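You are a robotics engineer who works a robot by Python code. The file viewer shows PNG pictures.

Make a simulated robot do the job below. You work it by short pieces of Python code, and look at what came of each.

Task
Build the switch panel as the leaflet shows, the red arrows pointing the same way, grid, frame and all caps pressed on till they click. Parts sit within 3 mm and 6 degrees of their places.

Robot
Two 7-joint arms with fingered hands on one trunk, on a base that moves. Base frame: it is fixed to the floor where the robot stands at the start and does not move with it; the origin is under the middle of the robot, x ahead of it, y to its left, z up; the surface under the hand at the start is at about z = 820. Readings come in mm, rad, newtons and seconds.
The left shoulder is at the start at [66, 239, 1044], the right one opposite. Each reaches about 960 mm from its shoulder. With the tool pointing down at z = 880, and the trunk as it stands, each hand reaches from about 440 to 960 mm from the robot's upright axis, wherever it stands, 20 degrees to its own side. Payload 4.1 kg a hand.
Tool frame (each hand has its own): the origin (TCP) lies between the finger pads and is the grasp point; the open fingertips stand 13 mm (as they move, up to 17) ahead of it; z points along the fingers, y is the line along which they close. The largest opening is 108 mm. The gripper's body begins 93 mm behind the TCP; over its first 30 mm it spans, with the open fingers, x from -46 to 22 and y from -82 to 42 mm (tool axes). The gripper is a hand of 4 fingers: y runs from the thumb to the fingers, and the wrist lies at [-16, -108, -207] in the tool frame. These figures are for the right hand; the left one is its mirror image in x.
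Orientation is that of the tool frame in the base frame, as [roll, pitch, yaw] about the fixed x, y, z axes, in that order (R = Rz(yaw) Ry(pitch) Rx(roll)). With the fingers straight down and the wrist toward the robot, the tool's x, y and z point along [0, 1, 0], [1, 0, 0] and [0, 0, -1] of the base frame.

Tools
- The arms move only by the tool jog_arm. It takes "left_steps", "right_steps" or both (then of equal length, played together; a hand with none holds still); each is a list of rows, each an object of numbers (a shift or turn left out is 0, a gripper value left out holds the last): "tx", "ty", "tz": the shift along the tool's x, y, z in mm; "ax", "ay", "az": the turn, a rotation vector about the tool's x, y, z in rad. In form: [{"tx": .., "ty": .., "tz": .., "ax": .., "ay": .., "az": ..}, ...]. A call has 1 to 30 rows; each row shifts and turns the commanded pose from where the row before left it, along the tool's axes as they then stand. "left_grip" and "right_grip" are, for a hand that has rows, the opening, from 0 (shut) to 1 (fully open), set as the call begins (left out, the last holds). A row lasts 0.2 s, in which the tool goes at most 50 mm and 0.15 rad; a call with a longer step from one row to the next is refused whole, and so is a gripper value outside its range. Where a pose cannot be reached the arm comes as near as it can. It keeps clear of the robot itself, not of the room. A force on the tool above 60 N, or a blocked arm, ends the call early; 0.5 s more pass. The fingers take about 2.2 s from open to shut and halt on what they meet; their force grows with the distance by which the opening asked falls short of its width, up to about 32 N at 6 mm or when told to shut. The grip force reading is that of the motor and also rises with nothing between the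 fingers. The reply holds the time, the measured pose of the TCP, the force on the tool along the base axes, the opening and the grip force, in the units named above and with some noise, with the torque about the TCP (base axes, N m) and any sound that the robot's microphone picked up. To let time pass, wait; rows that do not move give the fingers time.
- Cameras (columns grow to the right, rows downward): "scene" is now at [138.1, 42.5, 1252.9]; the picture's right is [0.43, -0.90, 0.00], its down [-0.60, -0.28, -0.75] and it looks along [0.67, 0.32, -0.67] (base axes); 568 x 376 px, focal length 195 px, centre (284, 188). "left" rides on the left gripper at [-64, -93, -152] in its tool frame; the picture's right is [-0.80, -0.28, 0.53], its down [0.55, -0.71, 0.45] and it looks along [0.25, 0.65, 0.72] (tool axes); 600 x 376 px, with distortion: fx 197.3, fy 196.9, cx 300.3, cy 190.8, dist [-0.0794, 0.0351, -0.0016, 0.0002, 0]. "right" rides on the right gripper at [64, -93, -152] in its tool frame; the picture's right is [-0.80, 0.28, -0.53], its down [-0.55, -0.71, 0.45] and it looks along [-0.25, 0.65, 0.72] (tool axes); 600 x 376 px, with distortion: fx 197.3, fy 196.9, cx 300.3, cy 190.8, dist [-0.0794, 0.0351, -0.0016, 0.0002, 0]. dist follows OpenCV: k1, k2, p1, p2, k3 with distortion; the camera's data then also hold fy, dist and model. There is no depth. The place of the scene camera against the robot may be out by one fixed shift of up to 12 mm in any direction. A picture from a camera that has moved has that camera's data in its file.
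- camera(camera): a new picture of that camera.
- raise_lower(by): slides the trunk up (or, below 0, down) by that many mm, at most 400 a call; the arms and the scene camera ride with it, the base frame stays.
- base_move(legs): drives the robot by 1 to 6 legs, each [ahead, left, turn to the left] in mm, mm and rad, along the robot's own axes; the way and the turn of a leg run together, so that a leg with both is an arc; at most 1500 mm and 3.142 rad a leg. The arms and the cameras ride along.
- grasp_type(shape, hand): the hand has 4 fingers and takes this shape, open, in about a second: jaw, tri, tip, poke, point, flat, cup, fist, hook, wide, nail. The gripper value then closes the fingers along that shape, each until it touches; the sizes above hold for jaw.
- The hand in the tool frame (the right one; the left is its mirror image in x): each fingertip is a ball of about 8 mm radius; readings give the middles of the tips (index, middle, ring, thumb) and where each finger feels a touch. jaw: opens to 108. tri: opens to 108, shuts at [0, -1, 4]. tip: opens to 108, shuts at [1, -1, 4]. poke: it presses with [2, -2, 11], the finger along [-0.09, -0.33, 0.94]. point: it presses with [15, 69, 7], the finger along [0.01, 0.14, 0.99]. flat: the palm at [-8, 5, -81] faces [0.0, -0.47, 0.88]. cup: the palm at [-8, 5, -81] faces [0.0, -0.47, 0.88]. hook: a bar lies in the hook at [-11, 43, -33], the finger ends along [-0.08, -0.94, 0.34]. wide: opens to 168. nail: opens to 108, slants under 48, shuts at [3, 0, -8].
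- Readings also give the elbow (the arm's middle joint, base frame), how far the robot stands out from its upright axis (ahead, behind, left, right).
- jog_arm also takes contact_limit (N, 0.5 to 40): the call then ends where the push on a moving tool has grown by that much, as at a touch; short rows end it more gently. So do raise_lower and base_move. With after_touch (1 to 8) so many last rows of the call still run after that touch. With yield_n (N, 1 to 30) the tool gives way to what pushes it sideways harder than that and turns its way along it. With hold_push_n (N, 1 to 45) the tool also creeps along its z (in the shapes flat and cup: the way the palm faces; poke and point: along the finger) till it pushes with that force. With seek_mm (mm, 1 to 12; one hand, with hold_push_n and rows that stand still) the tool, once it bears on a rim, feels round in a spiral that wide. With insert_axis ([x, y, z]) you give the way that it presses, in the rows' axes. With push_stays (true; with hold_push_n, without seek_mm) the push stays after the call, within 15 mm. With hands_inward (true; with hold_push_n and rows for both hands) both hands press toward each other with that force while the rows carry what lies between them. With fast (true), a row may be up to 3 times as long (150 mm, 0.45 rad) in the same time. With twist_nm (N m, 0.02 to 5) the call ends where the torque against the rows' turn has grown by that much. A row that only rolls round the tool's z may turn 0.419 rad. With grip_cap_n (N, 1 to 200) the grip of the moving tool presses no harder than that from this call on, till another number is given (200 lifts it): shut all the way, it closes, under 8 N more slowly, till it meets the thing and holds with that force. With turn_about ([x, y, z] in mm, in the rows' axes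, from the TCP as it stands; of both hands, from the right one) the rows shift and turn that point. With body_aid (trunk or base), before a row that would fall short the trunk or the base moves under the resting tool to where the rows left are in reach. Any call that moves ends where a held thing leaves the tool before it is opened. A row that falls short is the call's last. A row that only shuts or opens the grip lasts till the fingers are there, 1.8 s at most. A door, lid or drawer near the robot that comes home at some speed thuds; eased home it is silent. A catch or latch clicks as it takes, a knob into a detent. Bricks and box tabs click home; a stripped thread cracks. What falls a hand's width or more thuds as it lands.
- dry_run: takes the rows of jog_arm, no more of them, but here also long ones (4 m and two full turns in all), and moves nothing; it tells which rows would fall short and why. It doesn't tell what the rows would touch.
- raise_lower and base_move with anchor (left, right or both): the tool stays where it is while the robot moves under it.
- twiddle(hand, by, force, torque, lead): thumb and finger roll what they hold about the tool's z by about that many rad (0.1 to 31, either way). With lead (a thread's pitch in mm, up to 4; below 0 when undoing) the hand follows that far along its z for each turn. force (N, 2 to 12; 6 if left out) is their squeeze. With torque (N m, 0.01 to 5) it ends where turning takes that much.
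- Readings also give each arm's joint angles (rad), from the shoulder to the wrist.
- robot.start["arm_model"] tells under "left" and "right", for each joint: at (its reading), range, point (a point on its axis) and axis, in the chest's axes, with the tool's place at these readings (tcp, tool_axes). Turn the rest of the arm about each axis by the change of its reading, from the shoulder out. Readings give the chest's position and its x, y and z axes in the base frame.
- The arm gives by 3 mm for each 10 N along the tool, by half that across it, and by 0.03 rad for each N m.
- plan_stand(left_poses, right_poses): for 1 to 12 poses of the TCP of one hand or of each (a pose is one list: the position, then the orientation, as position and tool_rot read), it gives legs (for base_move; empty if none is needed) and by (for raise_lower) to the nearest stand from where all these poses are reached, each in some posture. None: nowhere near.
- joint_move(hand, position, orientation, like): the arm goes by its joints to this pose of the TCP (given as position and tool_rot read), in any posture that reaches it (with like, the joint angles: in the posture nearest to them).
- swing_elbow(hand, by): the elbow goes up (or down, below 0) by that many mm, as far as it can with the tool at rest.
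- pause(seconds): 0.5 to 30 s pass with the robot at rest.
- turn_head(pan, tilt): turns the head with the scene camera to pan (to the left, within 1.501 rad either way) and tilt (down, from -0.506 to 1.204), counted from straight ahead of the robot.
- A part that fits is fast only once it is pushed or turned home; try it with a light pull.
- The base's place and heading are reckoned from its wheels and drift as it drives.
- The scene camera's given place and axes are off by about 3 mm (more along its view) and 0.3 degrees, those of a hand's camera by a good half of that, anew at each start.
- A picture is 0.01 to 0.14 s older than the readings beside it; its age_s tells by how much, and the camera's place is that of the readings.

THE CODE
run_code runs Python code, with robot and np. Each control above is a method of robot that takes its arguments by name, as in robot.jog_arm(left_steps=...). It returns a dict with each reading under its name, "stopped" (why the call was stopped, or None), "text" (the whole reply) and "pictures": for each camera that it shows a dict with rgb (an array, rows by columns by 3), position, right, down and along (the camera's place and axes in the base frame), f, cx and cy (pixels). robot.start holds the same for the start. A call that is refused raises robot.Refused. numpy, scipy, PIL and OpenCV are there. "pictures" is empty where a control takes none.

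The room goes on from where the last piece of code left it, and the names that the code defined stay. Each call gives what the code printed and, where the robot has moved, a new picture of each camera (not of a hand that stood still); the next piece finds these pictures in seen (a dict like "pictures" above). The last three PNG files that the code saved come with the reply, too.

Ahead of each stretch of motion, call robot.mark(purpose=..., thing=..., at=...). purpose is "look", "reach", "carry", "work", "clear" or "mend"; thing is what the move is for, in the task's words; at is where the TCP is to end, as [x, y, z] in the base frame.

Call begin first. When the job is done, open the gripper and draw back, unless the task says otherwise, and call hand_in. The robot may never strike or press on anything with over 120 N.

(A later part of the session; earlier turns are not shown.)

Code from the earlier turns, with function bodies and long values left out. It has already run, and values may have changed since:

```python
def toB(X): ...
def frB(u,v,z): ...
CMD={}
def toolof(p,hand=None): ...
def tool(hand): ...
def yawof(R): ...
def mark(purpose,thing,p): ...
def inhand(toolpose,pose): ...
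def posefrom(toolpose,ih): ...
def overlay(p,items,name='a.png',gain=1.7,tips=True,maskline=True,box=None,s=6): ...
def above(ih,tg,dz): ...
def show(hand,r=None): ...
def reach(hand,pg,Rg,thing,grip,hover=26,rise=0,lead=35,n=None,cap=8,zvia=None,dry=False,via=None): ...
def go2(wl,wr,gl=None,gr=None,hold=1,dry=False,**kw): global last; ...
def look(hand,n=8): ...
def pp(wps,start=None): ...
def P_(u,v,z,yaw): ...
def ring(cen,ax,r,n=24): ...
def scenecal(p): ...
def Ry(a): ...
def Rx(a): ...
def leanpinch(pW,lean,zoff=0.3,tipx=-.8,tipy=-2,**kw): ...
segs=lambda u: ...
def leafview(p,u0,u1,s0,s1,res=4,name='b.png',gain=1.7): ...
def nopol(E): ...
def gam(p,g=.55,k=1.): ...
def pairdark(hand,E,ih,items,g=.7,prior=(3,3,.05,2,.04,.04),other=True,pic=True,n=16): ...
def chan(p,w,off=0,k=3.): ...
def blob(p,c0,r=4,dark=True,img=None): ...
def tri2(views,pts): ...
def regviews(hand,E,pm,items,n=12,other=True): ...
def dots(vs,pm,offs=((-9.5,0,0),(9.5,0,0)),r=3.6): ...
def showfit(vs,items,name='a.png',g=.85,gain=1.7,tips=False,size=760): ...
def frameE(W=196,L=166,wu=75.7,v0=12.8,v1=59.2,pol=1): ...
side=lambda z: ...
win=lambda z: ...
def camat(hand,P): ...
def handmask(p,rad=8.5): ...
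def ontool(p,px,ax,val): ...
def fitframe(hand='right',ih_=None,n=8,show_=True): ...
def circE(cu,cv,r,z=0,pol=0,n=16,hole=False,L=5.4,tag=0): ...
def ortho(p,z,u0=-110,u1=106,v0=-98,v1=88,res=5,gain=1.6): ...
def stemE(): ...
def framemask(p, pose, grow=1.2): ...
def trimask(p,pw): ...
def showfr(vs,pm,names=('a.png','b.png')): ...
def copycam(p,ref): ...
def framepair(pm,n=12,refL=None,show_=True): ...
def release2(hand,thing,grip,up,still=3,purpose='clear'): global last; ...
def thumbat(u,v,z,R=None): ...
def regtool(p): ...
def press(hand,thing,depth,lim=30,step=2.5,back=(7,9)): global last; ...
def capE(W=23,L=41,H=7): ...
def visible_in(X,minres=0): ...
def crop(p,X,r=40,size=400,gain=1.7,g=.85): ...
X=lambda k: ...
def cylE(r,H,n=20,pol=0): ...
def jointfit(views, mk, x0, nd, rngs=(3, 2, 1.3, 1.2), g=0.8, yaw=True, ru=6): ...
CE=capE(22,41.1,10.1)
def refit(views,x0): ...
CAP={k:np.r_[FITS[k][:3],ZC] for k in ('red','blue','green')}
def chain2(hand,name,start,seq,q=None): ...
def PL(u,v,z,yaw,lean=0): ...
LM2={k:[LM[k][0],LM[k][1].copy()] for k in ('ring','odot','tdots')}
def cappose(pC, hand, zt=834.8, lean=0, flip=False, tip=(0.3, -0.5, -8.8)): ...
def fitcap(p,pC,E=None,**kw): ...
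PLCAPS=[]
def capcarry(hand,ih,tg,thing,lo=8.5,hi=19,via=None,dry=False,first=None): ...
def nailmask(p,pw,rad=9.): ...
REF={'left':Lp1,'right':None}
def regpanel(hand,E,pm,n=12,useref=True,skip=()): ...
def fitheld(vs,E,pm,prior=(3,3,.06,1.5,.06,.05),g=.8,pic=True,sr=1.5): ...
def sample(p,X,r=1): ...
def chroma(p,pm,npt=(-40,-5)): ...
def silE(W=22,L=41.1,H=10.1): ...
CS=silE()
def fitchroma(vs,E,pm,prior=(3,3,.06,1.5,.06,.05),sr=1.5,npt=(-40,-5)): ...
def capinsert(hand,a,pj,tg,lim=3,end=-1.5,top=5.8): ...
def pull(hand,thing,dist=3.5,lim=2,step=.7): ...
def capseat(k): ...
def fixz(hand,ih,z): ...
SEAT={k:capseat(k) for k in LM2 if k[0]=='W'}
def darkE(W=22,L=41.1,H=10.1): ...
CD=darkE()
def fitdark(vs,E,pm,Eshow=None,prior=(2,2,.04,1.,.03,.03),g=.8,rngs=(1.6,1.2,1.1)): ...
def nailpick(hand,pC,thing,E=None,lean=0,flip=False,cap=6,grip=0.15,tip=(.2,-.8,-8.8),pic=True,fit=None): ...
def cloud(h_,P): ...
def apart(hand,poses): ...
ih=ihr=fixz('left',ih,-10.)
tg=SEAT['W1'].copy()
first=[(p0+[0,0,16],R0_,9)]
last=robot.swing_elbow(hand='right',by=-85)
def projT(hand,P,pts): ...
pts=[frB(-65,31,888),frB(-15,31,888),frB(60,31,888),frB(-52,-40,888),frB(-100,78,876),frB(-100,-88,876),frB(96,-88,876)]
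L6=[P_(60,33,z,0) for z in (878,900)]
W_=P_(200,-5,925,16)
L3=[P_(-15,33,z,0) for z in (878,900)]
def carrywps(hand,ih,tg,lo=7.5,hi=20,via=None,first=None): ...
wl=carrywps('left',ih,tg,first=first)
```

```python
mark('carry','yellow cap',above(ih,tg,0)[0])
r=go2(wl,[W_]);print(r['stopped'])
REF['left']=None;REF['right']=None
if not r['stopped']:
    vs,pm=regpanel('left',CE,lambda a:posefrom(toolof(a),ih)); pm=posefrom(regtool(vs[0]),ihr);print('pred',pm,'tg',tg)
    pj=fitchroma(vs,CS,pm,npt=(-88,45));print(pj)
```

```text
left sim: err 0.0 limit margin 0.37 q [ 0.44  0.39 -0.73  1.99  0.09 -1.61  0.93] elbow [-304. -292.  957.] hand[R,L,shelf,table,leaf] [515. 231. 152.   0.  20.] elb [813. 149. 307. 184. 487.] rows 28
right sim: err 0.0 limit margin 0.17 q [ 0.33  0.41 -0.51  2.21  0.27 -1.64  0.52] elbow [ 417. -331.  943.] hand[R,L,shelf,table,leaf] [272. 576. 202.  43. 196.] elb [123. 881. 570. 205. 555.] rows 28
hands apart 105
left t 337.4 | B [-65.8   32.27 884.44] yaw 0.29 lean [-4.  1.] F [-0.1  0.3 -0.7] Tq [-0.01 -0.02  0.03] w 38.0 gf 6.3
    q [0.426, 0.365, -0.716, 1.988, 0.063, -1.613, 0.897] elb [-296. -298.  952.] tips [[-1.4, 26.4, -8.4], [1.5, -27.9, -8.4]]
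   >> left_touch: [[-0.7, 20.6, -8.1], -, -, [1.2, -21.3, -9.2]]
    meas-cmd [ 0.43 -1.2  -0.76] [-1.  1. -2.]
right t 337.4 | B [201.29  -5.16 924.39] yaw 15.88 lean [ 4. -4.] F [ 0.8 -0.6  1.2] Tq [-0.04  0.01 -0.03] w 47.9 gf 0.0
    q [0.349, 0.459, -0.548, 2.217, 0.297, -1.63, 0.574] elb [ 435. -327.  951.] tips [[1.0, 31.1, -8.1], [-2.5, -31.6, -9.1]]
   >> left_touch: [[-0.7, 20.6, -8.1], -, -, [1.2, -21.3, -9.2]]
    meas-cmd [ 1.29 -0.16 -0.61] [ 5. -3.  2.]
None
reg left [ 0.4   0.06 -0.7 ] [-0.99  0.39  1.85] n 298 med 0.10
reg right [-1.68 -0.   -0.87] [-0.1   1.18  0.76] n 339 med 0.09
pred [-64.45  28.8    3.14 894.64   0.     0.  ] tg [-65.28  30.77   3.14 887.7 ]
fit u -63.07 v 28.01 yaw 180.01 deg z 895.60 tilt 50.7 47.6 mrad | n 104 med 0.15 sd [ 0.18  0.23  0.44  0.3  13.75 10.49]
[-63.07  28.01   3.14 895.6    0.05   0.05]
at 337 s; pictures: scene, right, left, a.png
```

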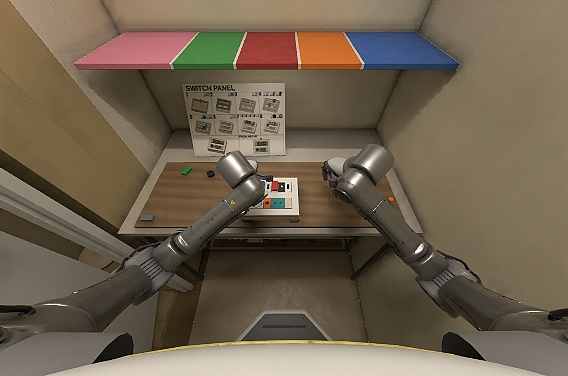

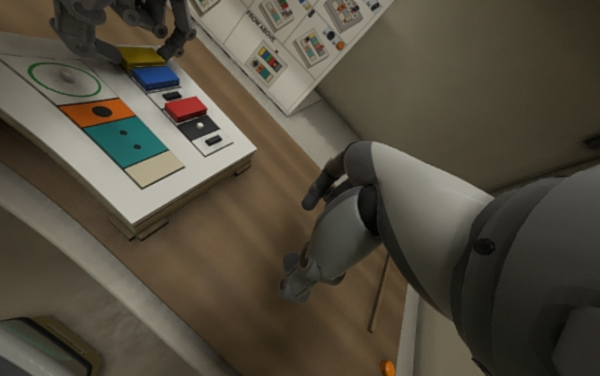

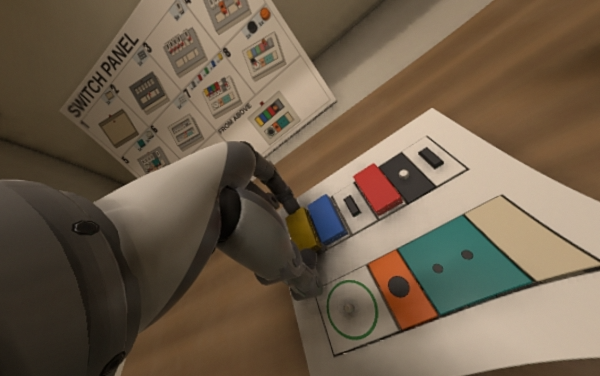

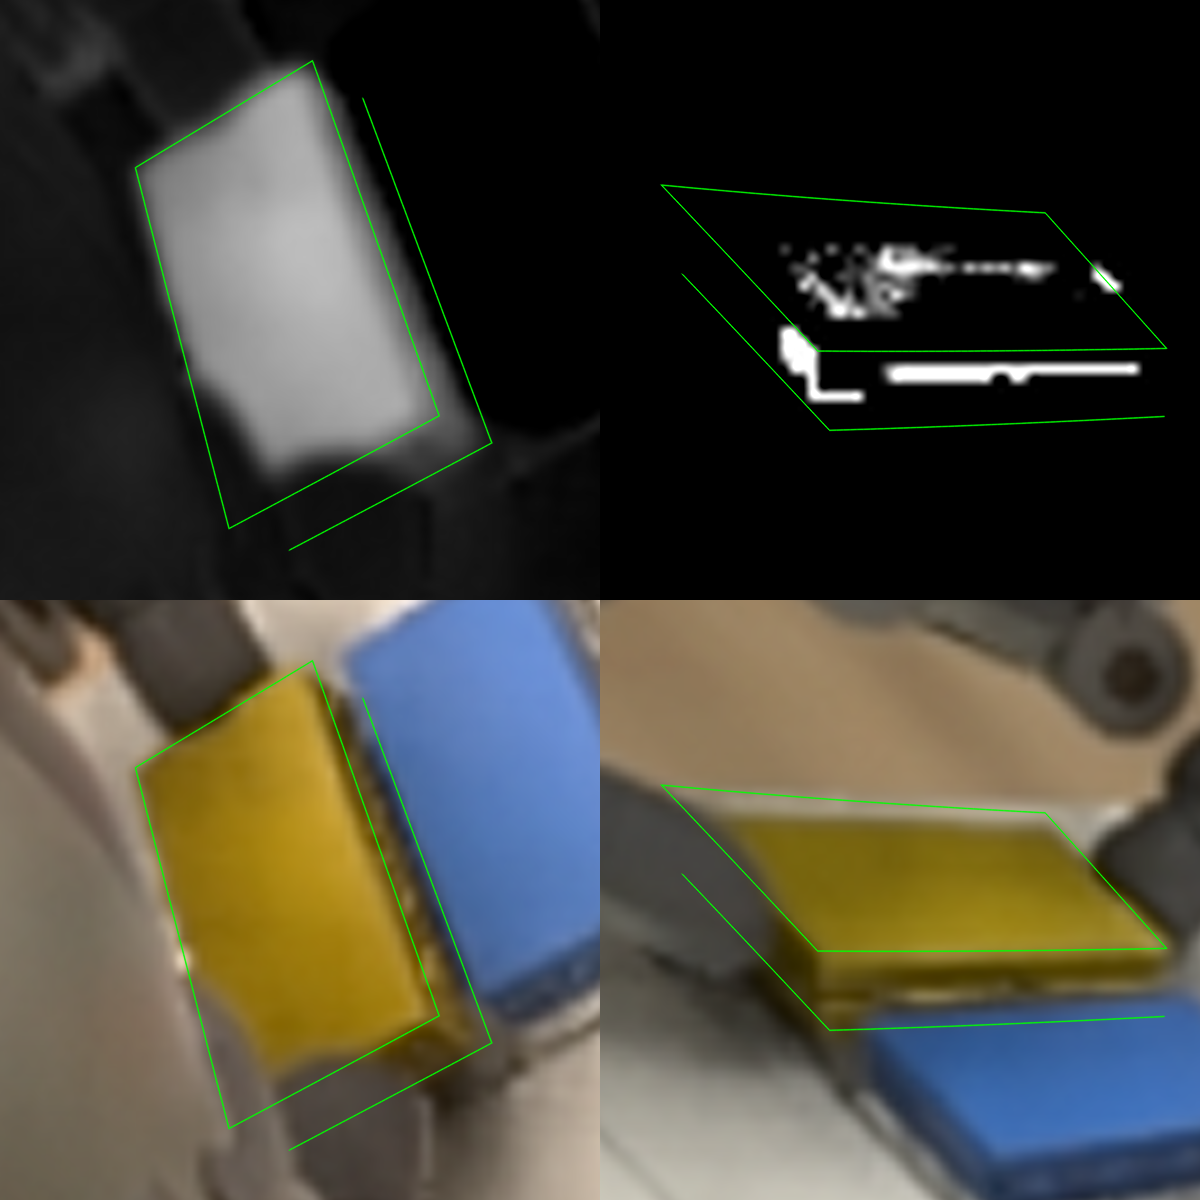

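```python
pj1=fitchroma(vs,CS,pm,npt=(-20,-3));print(pj1)
import shutil;shutil.copy('a.png','b.png')
pj2=fitdark(vs,CE,pm);print(pj2)
```

```text
fit u -64.21 v 29.46 yaw 179.78 deg z 892.81 tilt -0.3 13.1 mrad | n 152 med 0.17 sd [0.17 0.18 0.44 0.19 7.75 7.5 ]
[-64.21  29.46   3.14 892.81  -0.     0.01]
fit u -65.26 v 30.18 yaw 179.67 deg z 892.03 tilt 21.5 11.6 mrad | n 172 med 0.14 sd [0.14 0.17 0.36 0.16 6.81 6.83]
[-65.26  30.18   3.14 892.03   0.02   0.01]
at 337 s; pictures: b.png, a.png
```

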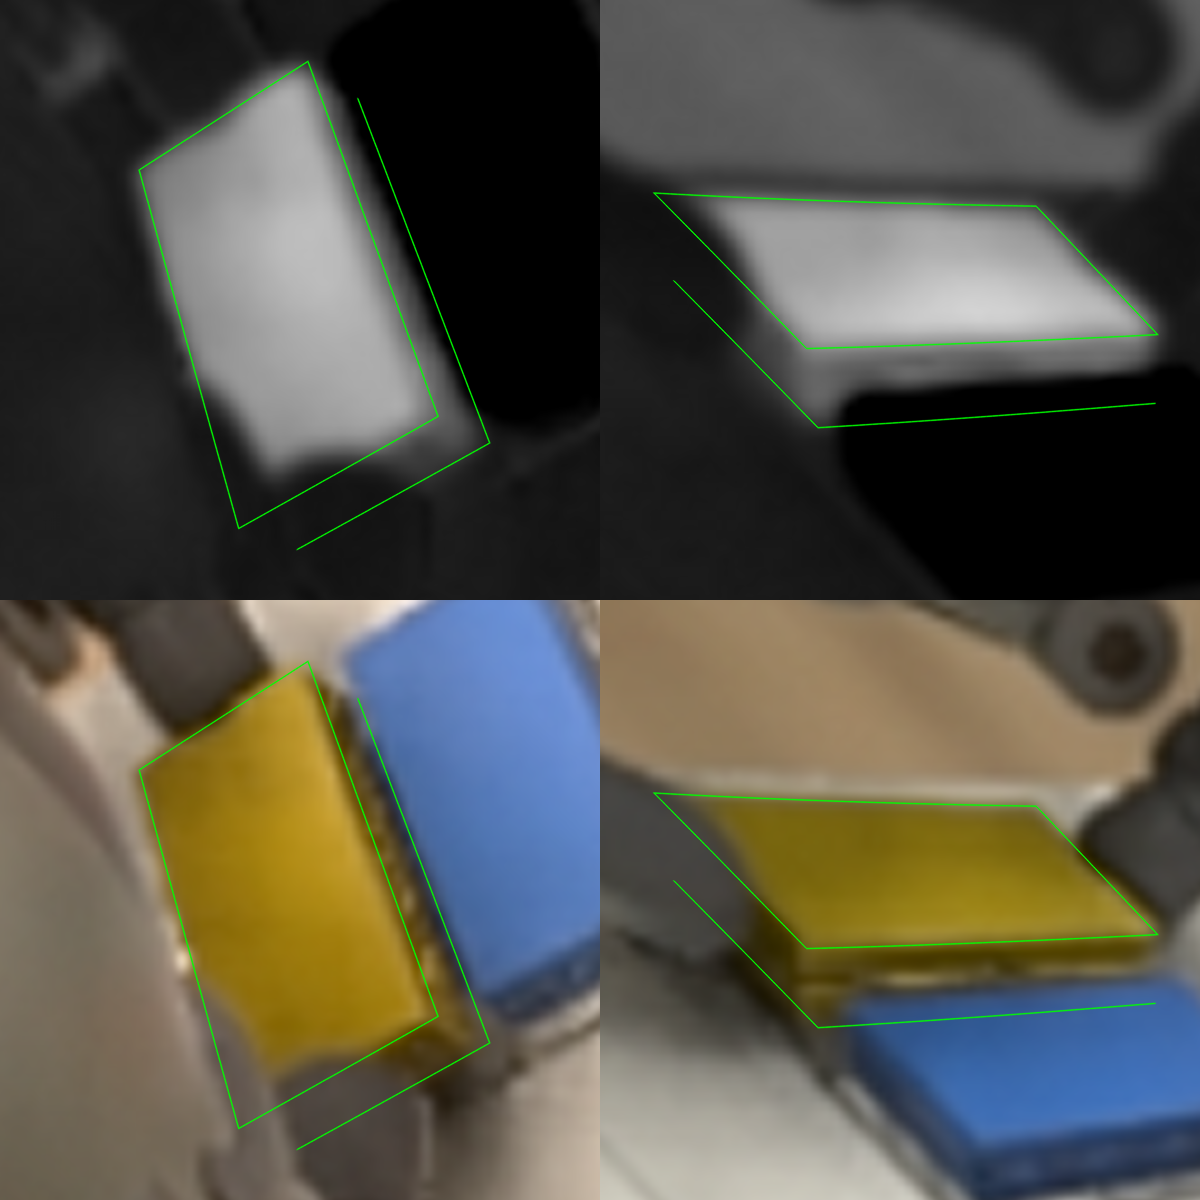

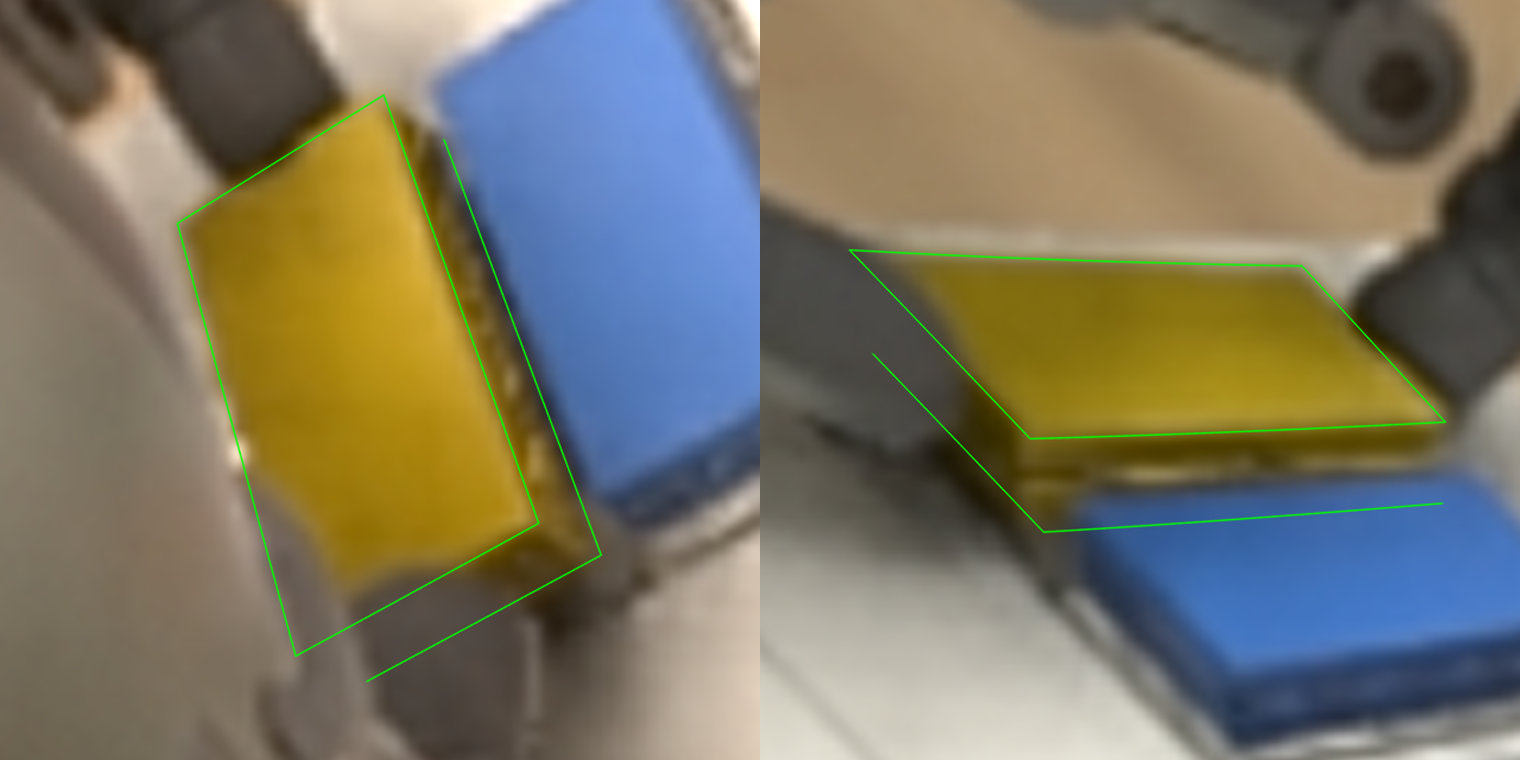

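```python
pyl=(pj1+pj2)/2
def refit(vs,E,ps,occ,**kw):
    v2=[dict(p) for p in vs]
    for p in v2: p['occ']=occ
    return fitdark(v2,E,np.r_[ps[:4],0,0],**kw)
pr_=refit(vs,CD,PLCAPS[0][1],[(CE,pyl),PLCAPS[1]]);shutil.copy('a.png','b.png')
pb_=refit(vs,CD,PLCAPS[1][1],[(CE,pyl),PLCAPS[0]])
print(PLCAPS[0][1],pr_);print(PLCAPS[1][1],pb_)
print(inhand(regtool(vs[0]),pyl)[0],toB(regtool(vs[0])[0]))
```

```text
fit u 10.51 v 31.20 yaw -1.01 deg z 887.45 tilt 44.4 7.5 mrad | n 138 med 0.14 sd [ 0.18  0.18  0.47  0.26 10.2   7.18]
fit u -40.55 v 30.87 yaw 0.03 deg z 888.34 tilt -32.6 -1.8 mrad | n 173 med 0.13 sd [0.11 0.13 0.35 0.17 9.35 6.  ]
[ 10.51  31.07  -0.   887.84] [ 10.51  31.2   -0.02 887.45   0.04   0.01]
[-40.19  31.49   0.   887.72] [-40.55  30.87   0.   888.34  -0.03  -0.  ]
[-0.65 -1.7  -7.78] [-65.43  31.5  884.64]
at 337 s; pictures: b.png, a.png
```

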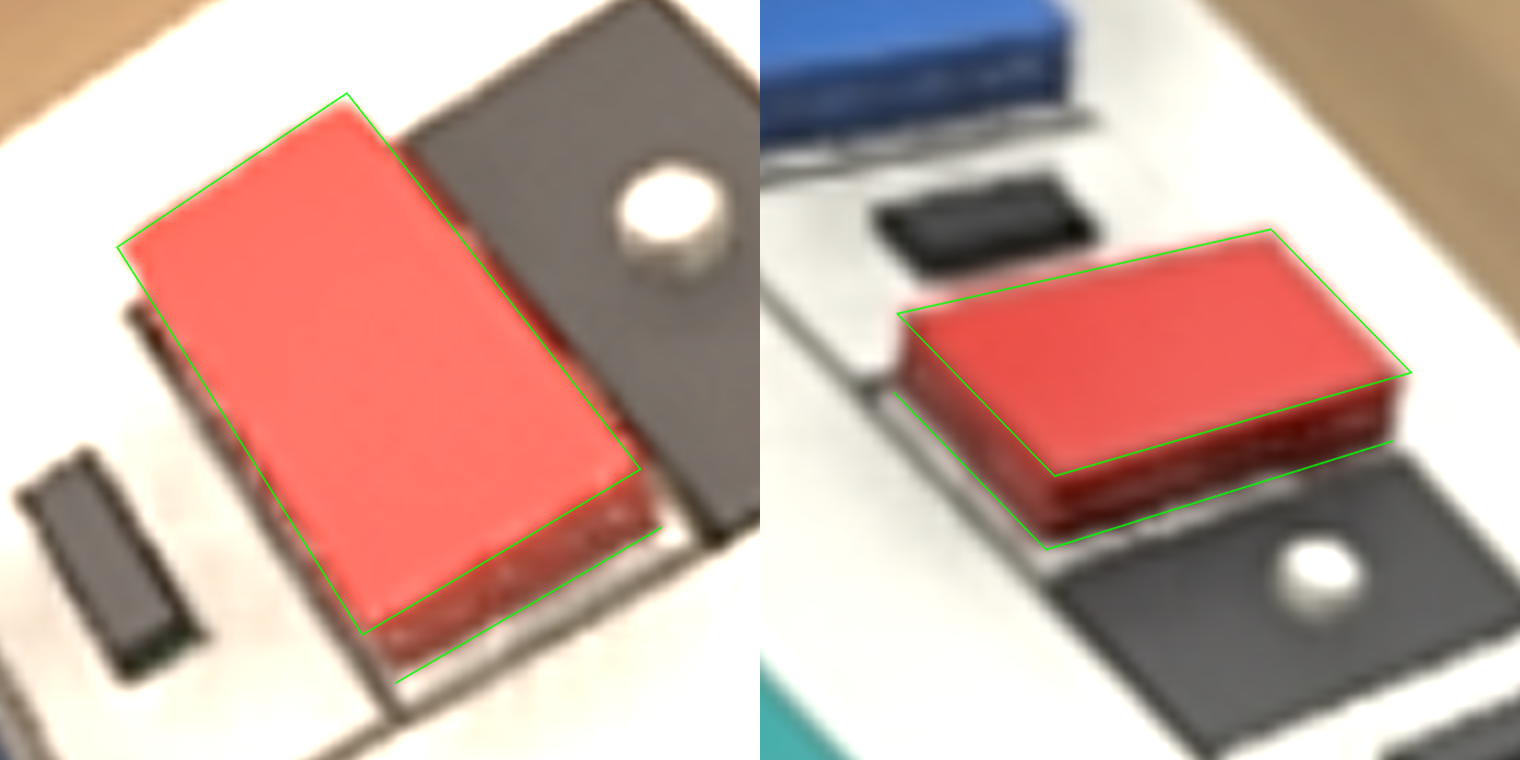

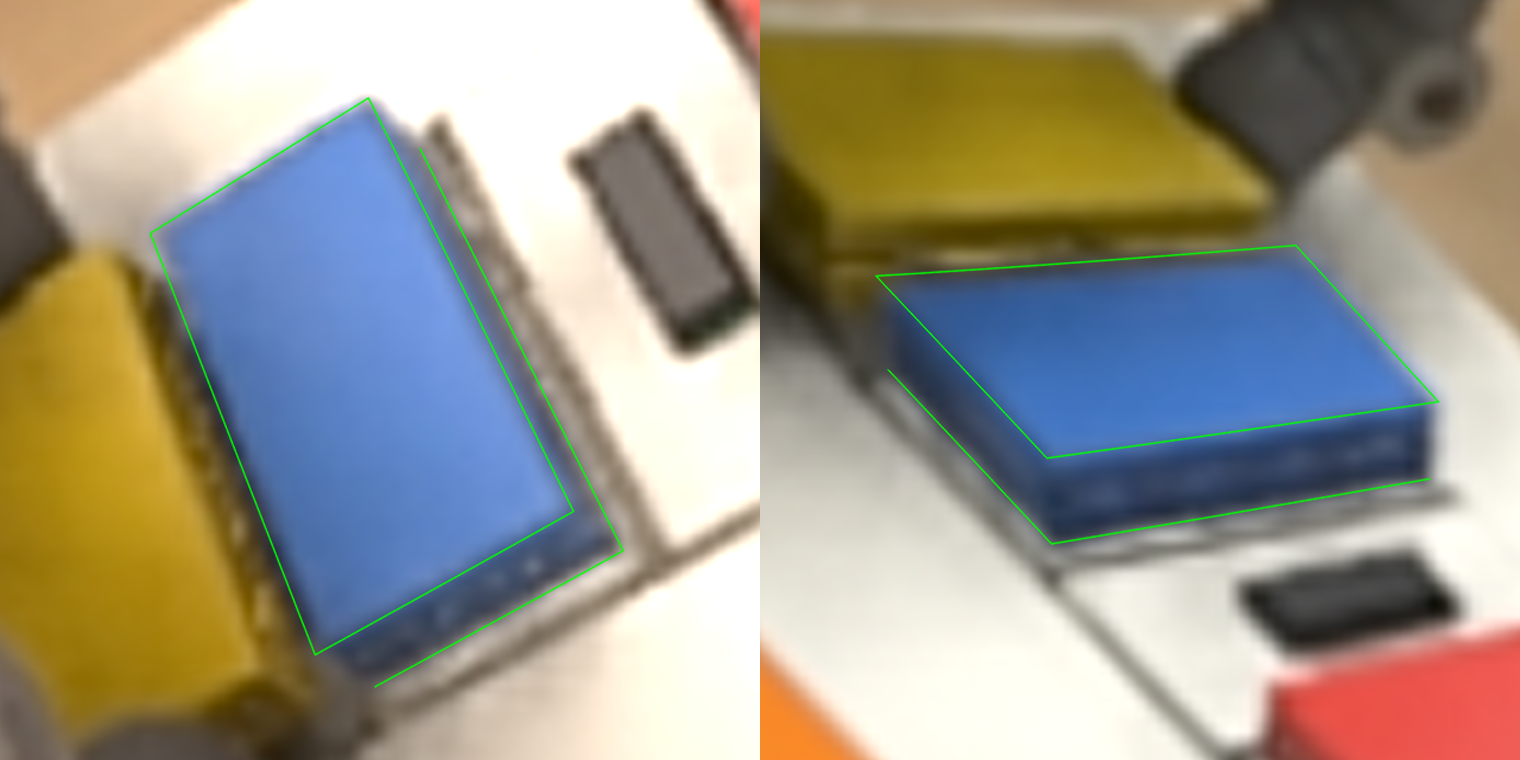

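```python
pj_=np.array([-64.7,29.7,np.pi-.004,892.8,0,0])
mark('work','yellow cap',above(ih,tg,0)[0])
ih=capinsert('left',vs[0],pj_,tg,lim=5,end=-4.5,top=5.2)
```

```text
left t 339.9 | B [-65.43  33.48 878.15] yaw 0.25 lean [-5.  1.] F [ 0.5 -0.6  2.6] Tq [0.   0.   0.01] w 37.3 gf 6.5
    q [0.421, 0.365, -0.716, 1.977, 0.059, -1.595, 0.895] elb [-297. -299.  950.] tips [[-1.4, 26.4, -8.4], [1.5, -27.9, -8.4]]
   >> left_touch: [[-0.6, 20.5, -7.6], -, -, [1.3, -20.7, -8.8]]
   >> heard: snap
   >> stopped in row 9 (left hand): the force on the tool changed by as much as was asked; the commanded pose now lies on the row's line, as far along as the tool got
at 340 s; pictures: scene, left
```

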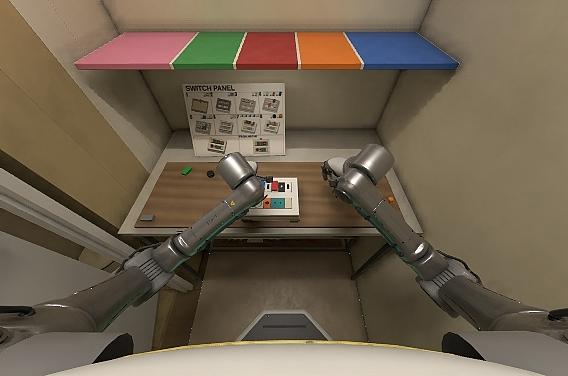

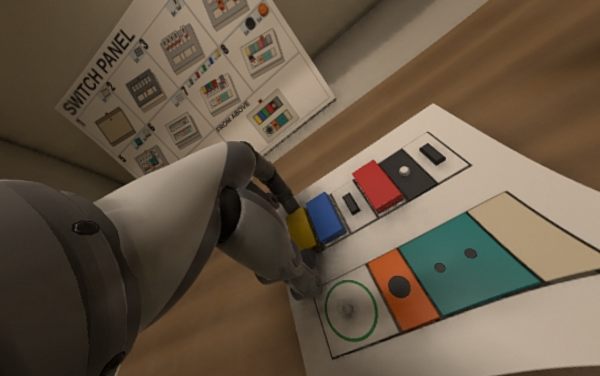

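```python
r=pull('left','yellow cap',dist=4.9,lim=4.6)
print(r['stopped'])
LM2.pop('W1',None)
vs,pm=regpanel('left',CE,np.r_[tg,0,0])
pj=fitchroma(vs,CS,pm,npt=(-20,-3));print(pj)
```

```text
left t 341.8 | B [-65.24  33.51 880.05] yaw 0.27 lean [-4. -1.] F [ 0.3 -0.5 -4.4] Tq [-0.03 -0.01  0.05] w 37.2 gf 6.3
    q [0.424, 0.361, -0.714, 1.981, 0.059, -1.604, 0.895] elb [-295. -297.  949.] tips [[-1.0, 26.4, -6.9], [0.9, -27.5, -9.5]]
   >> left_touch: [[-1.1, 20.6, -6.9], -, -, [1.0, -20.7, -8.2]]
    meas-cmd [ 0.18  0.03 -3.  ] [ 1.  1. -0.]
None
reg left [-0.79 -0.15 -1.28] [-0.25 -0.33  1.14] n 288 med 0.10
reg right [-1.63  0.12 -0.74] [0.25 1.6  0.93] n 365 med 0.10
fit u -63.63 v 30.80 yaw 180.58 deg z 888.81 tilt 36.5 13.8 mrad | n 155 med 0.16 sd [0.15 0.17 0.42 0.18 7.95 7.62]
[-63.63  30.8    3.15 888.81   0.04   0.01]
at 342 s; pictures: scene, a.png
```

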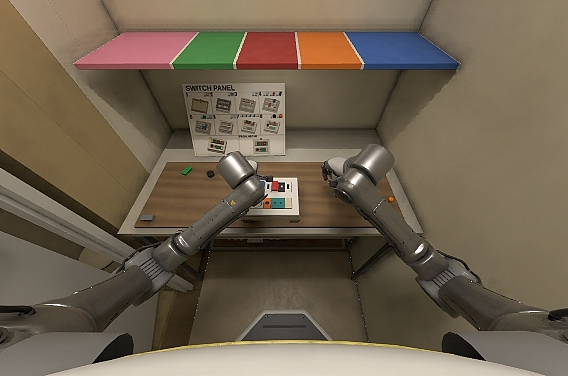

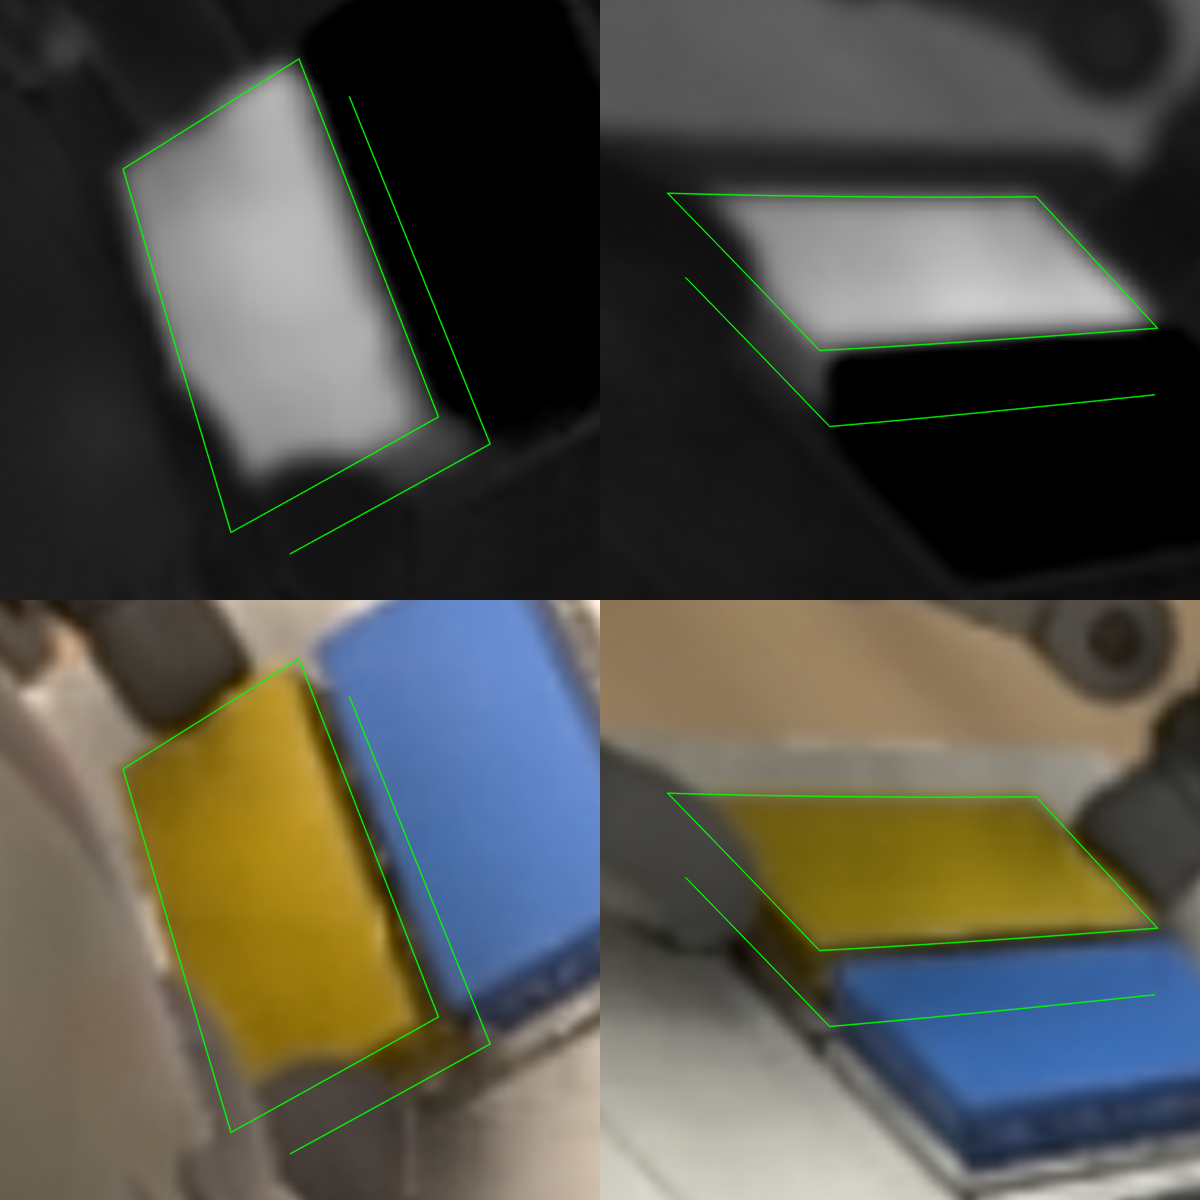

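```python
p,R=tool('left');CMD['left']=(np.r_[p[:2],p[2]+1.5],CMD['left'][1])
r=release2('left','yellow cap',0.43,20,still=2)
print(r['stopped'])
if not r['stopped']:
    vs,pm=regpanel('left',CE,np.r_[tg,0,0])
    pjy=refit(vs,CE,np.r_[tg,0,0],PLCAPS)
    PLCAPS.append((CE,np.r_[pjy[:4]]))
    pC=np.array(CAP['green'],float);pg,Rg=cappose(pC,'left',tip=(.2,-.6,-8.8))
    poses=reach('left',pg,Rg,'green cap',0.43,hover=24,zvia=52,lead=25,cap=6,dry=True)
    print(np.round([np.r_[toB(p),np.degrees(yawof(R))] for p,R in poses]))
```

```text
left t 344.7 | B [-64.13  34.69 902.42] yaw 0.18 lean [-4.  1.] F [ 1.  -0.4 -0.1] Tq [0.02 0.02 0.01] w 49.0 gf 0.1
    q [0.45, 0.36, -0.693, 2.014, 0.082, -1.66, 0.883] elb [-295. -290.  956.] tips [[-1.4, 31.0, -8.1], [2.4, -30.4, -8.7]]
None
reg left [-1.49  1.08 -0.86] [-1.62 -1.96  0.46] n 325 med 0.12
reg right [-1.35  0.07 -0.82] [-0.87  0.83  0.74] n 391 med 0.09
fit u -65.57 v 31.65 yaw 179.66 deg z 886.99 tilt -9.1 -4.0 mrad | n 208 med 0.11 sd [0.13 0.12 0.37 0.15 6.76 5.73]
left sim: err 0.0 limit margin 0.38 q [ 0.52  0.83 -0.41  1.43  1.03 -1.01 -0.13] elbow [-447. -284. 1063.] hand[R,L,shelf,table,leaf] [529.  94. 191.   0.  25.] elb [843. 130. 479. 187. 543.] rows 13
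[[ -78.   38.  901.   -1.]
 [-112.   52.  899.   -4.]
 [-149.   66.  897.   -7.]
 [-186.   80.  895.  -10.]
 [-222.   95.  893.  -14.]
 [-259.  109.  891.  -17.]
 [-296.  123.  889.  -20.]
 [-333.  137.  888.  -23.]
 [-357.  147.  880.  -25.]
 [-370.  152.  869.  -25.]
 [-370.  152.  862.  -25.]
 [-370.  152.  859.  -25.]
 [-370.  152.  859.  -25.]]
at 345 s; pictures: scene, left, a.png
```

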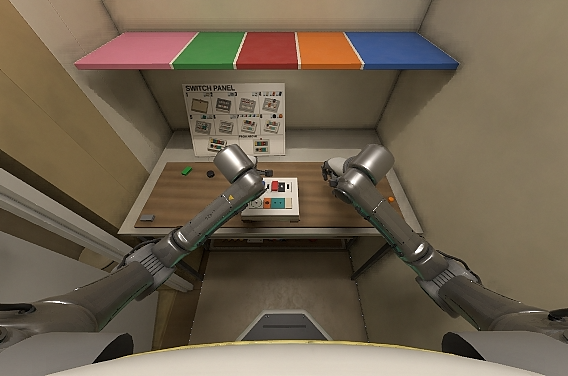

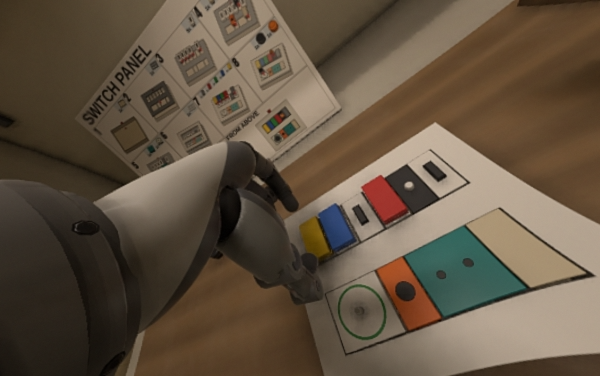

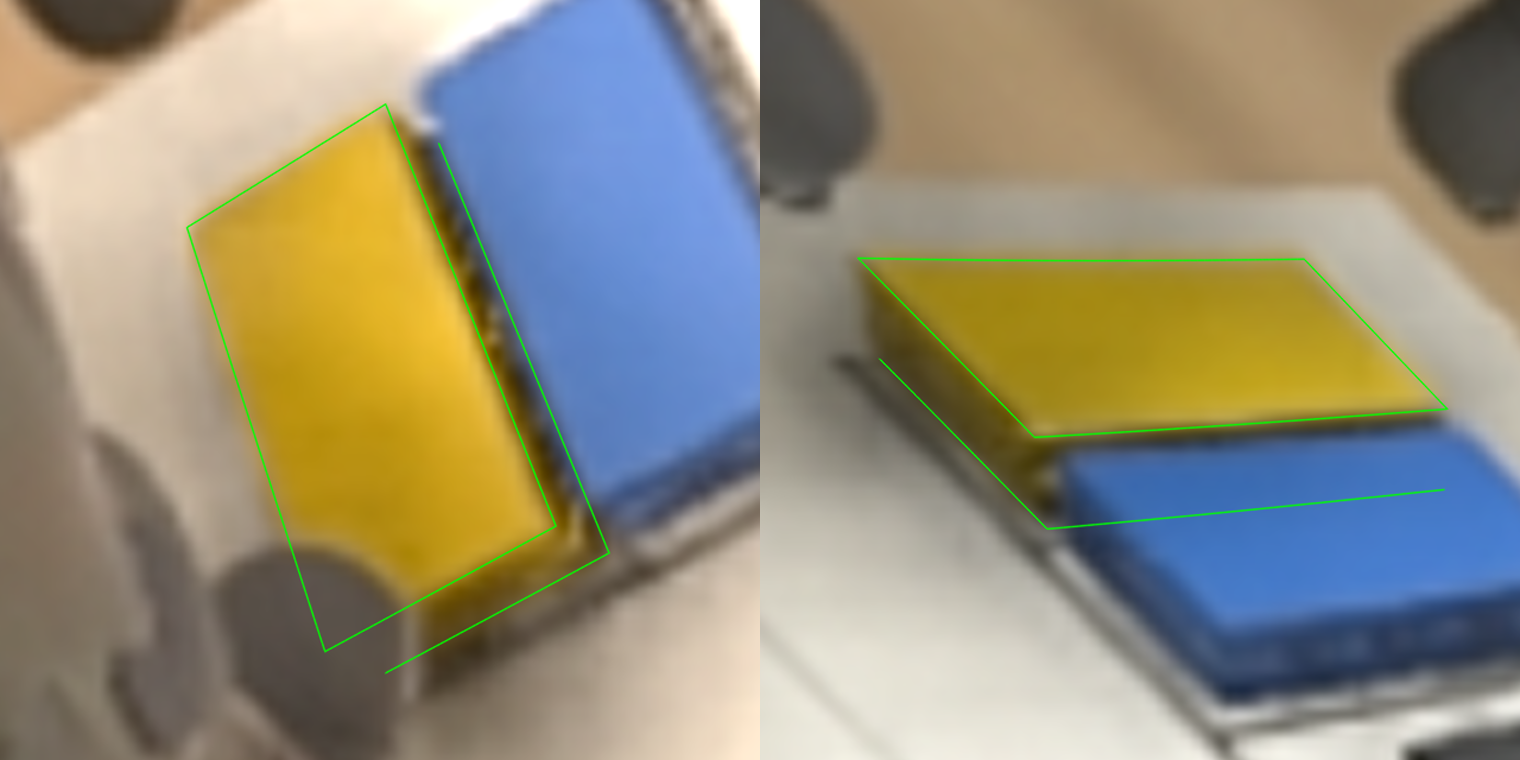

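```python
PLCAPS[-1]=(CE,np.array([-65.4,31.2,0,887.5]))
r=reach('left',pg,Rg,'green cap',0.43,hover=20,zvia=52,lead=25,cap=6);print(r['stopped'])
a=look('left');pC=fitcap(a,pC,ru=4,rv=4);print(inhand(toolof(a),pC)[0]);overlay(a,[(CE,pC)]);
```

```text
left sim: err 0.0 limit margin 0.37 q [ 0.51  0.83 -0.41  1.43  1.02 -1.01 -0.14] elbow [-446. -284. 1062.] hand[R,L,shelf,table,leaf] [527.  94. 191.   0.  22.] elb [841. 131. 480. 187. 542.] rows 14
left t 348.2 | B [-372.09  150.92  856.46] yaw -24.43 lean [-4.  3.] F [ 0.7  0.1 -0.1] Tq [ 0.   -0.02  0.03] w 49.0 gf 0.0
    q [0.506, 0.827, -0.403, 1.445, 1.005, -1.011, -0.124] elb [-449. -286. 1064.] tips [[-1.4, 31.0, -8.1], [2.4, -30.4, -8.7]]
    meas-cmd [-1.83 -1.21  1.66] [-1.  5. -6.]
None
fit u -371.04 v 149.83 yaw -24.89 deg z 842.90 tilt 0.0 0.0 mrad | n 105 med 0.11 sd [0.08 0.1  0.36 0.   0.   0.  ]
[-1.47 -0.57 13.55]
at 348 s; pictures: scene, left, a.png
```

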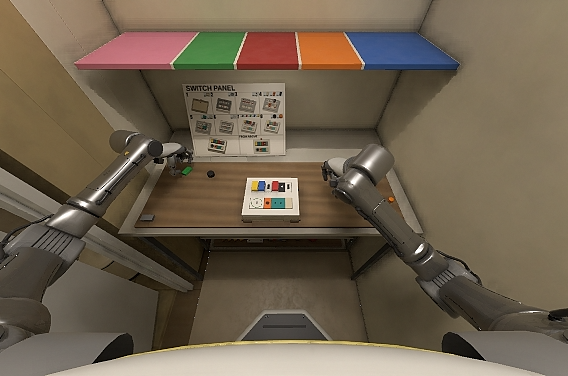

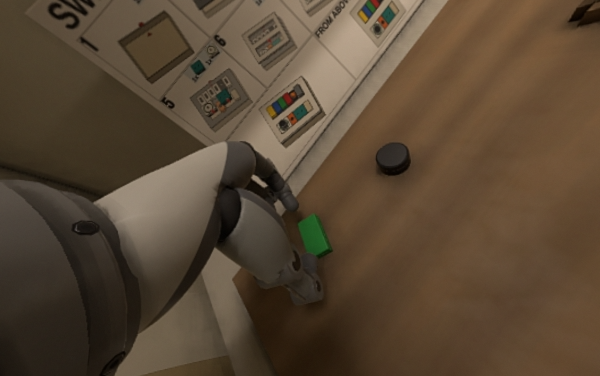

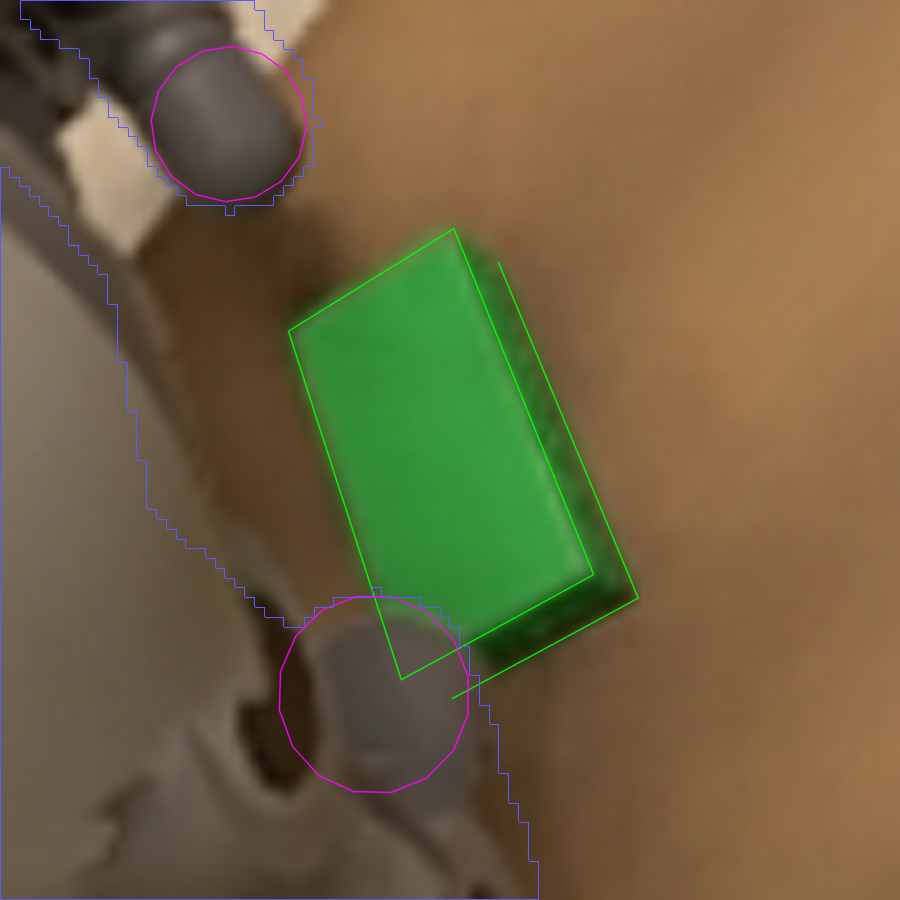

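```python
A_green=a
Lc,ih=nailpick('left',pC,'green cap',tip=(.2,-.4,-8.8))
if ih is not None:
    ih=ihr=fixz('left',ih,-9.3);print(ih[0])
    tg=SEAT['W4'].copy()
    p0,R0_=CMD['left'];first=[(p0+[0,0,16],R0_,9)]
    poses=capcarry('left',ih,tg,'green cap',first=first,hi=24,lo=8.,dry=True)
    print('apart',apart('left',poses),np.round([np.r_[toB(p),np.degrees(yawof(R))] for p,R in poses]))
```

```text
left t 350.5 | B [-370.15  150.36  833.34] yaw -24.96 lean [-1.  3.] F [0.9 0.4 1.5] Tq [ 0.03 -0.03 -0.02] w 47.2 gf 0.1
    q [0.497, 0.803, -0.415, 1.403, 1.009, -0.974, -0.161] elb [-439. -289. 1051.] tips [[0.4, 31.9, -6.6], [2.4, -30.4, -8.7]]
   >> left_touch: [[-2.9, 28.4, 1.7], -, -, -]
   >> stopped in row 9 (left hand): the force on the tool changed by as much as was asked; the commanded pose now lies on the row's line, as far along as the tool got
fit u -371.36 v 149.98 yaw -24.85 deg z 842.90 tilt 0.0 0.0 mrad | n 91 med 0.08 sd [0.08 0.11 0.34 0.   0.   0.  ]
before closing [ 0.95 -0.84 -9.56]
left t 352.4 | B [-369.83  150.91  832.75] yaw -24.88 lean [1. 3.] F [-0.7 -0.7  2.5] Tq [ 0.04 -0.03  0.  ] w 38.2 gf 6.0
    q [0.497, 0.803, -0.415, 1.401, 1.007, -0.972, -0.162] elb [-439. -289. 1051.] tips [[-1.1, 25.3, -7.5], [0.9, -27.9, -10.2]]
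   >> left_mean force: [0.43, 0.11, 1.83]
   >> left_touch: [[-1.8, 21.5, -4.7], -, -, [1.4, -21.4, -7.8]]
fit u -371.49 v 148.01 yaw -25.68 deg z 842.90 tilt 0.0 0.0 mrad | n 80 med 0.10 sd [0.1  0.16 0.35 0.   0.   0.  ]
in hand [  0.3   -3.31 -10.16]
[ 0.69 -2.76 -9.3 ]
left sim: err 0.0 limit margin 0.32 q [ 0.5   0.3  -0.8   1.93  0.04 -1.65  0.99] elbow [-267. -274.  957.] hand[R,L,shelf,table,leaf] [462.  93. 177.   0.  13.] elb [805. 126. 479. 170. 525.] rows 22
apart 64 [[-370.  151.  834.  -25.]
 [-370.  151.  839.  -25.]
 [-370.  151.  848.  -25.]
 [-366.  150.  866.  -25.]
 [-362.  148.  887.  -25.]
 [-354.  146.  904.  -25.]
 [-318.  134.  905.  -22.]
 [-282.  122.  905.  -19.]
 [-246.  110.  905.  -16.]
 [-210.   99.  905.  -13.]
 [-175.   87.  905.  -10.]
 [-139.   75.  905.   -7.]
 [-103.   63.  905.   -5.]
 [ -67.   52.  905.   -2.]
 [ -33.   41.  905.    1.]
 [ -19.   36.  903.    1.]
 [ -14.   34.  899.    1.]
 [ -14.   34.  895.    1.]
 [ -14.   34.  890.    1.]
 [ -14.   34.  887.    1.]
 [ -14.   34.  886.    1.]
 [ -14.   34.  886.    1.]]
at 352 s; pictures: scene, left, a.png
```

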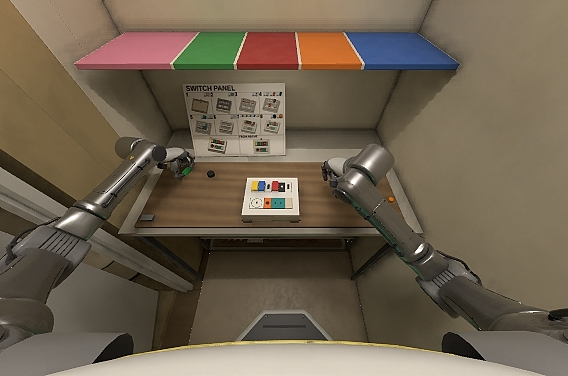

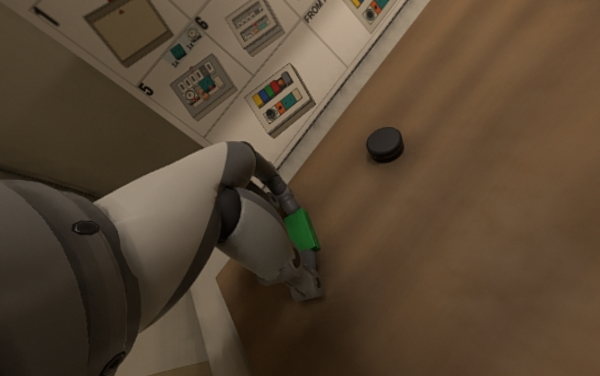

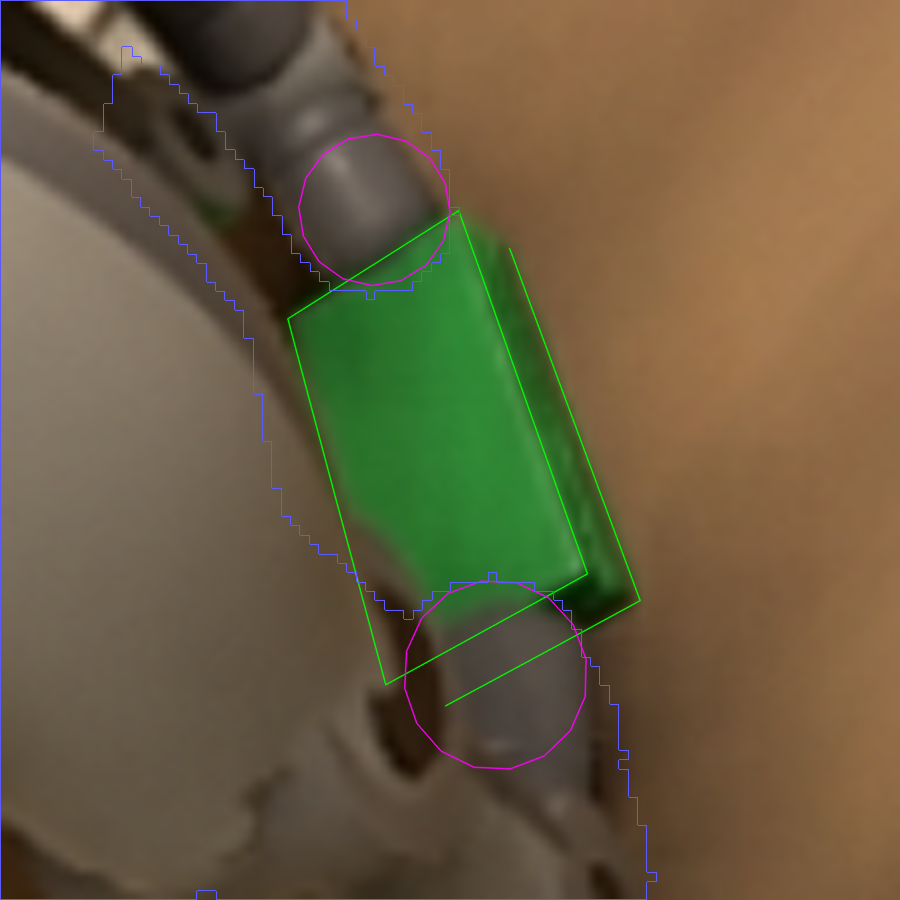

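```python
r=capcarry('left',ih,tg,'green cap',first=first,hi=25,lo=12.5);print(r['stopped'])
if not r['stopped']:
    vs,pm=regpanel('left',CE,lambda a:posefrom(toolof(a),ih)); pm=posefrom(regtool(vs[0]),ihr);print('pred',pm,'tg',tg)
    pj1=fitchroma(vs,CS,pm,npt=(20,-3));print(pj1);shutil.copy('a.png','b.png')
    pj2=fitdark(vs,CE,pm);print(pj2)
```

```text
left sim: err 0.0 limit margin 0.32 q [ 0.51  0.3  -0.8   1.94  0.04 -1.66  0.99] elbow [-267. -272.  959.] hand[R,L,shelf,table,leaf] [462.  93. 176.   0.  13.] elb [806. 126. 480. 169. 524.] rows 21
left t 357.6 | B [-13.04  34.68 887.94] yaw 1.05 lean [-1.  3.] F [0.1 0.6 0.1] Tq [ 0.03 -0.01 -0.03] w 37.7 gf 6.3
    q [0.49, 0.284, -0.789, 1.929, 0.023, -1.653, 0.972] elb [-262. -277.  955.] tips [[-1.1, 25.3, -7.5], [0.9, -27.9, -10.2]]
   >> left_touch: [[-0.8, 20.1, -7.9], -, -, [1.6, -21.7, -9.0]]
    meas-cmd [ 1.12  0.46 -2.97] [ 0. -0. -2.]
None
reg left [-0.74  0.74 -0.93] [-1.05 -2.87  3.86] n 273 med 0.09
reg right [-1.38  0.23 -0.89] [-0.3   2.11  0.9 ] n 331 med 0.09
pred [-15.02  30.96   0.   898.25  -0.    -0.  ] tg [-14.79  31.42   0.   887.7 ]
fit u -15.07 v 30.96 yaw 0.37 deg z 897.40 tilt 4.8 -26.0 mrad | n 185 med 0.16 sd [0.18 0.21 0.38 0.23 8.02 7.86]
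[-15.07  30.96   0.01 897.4    0.    -0.03]
fit u -15.21 v 31.14 yaw 0.42 deg z 897.09 tilt 23.0 5.3 mrad | n 197 med 0.18 sd [0.14 0.21 0.36 0.21 8.2  8.32]
[-15.21  31.14   0.01 897.09   0.02   0.01]
at 358 s; pictures: scene, left, b.png, a.png
```

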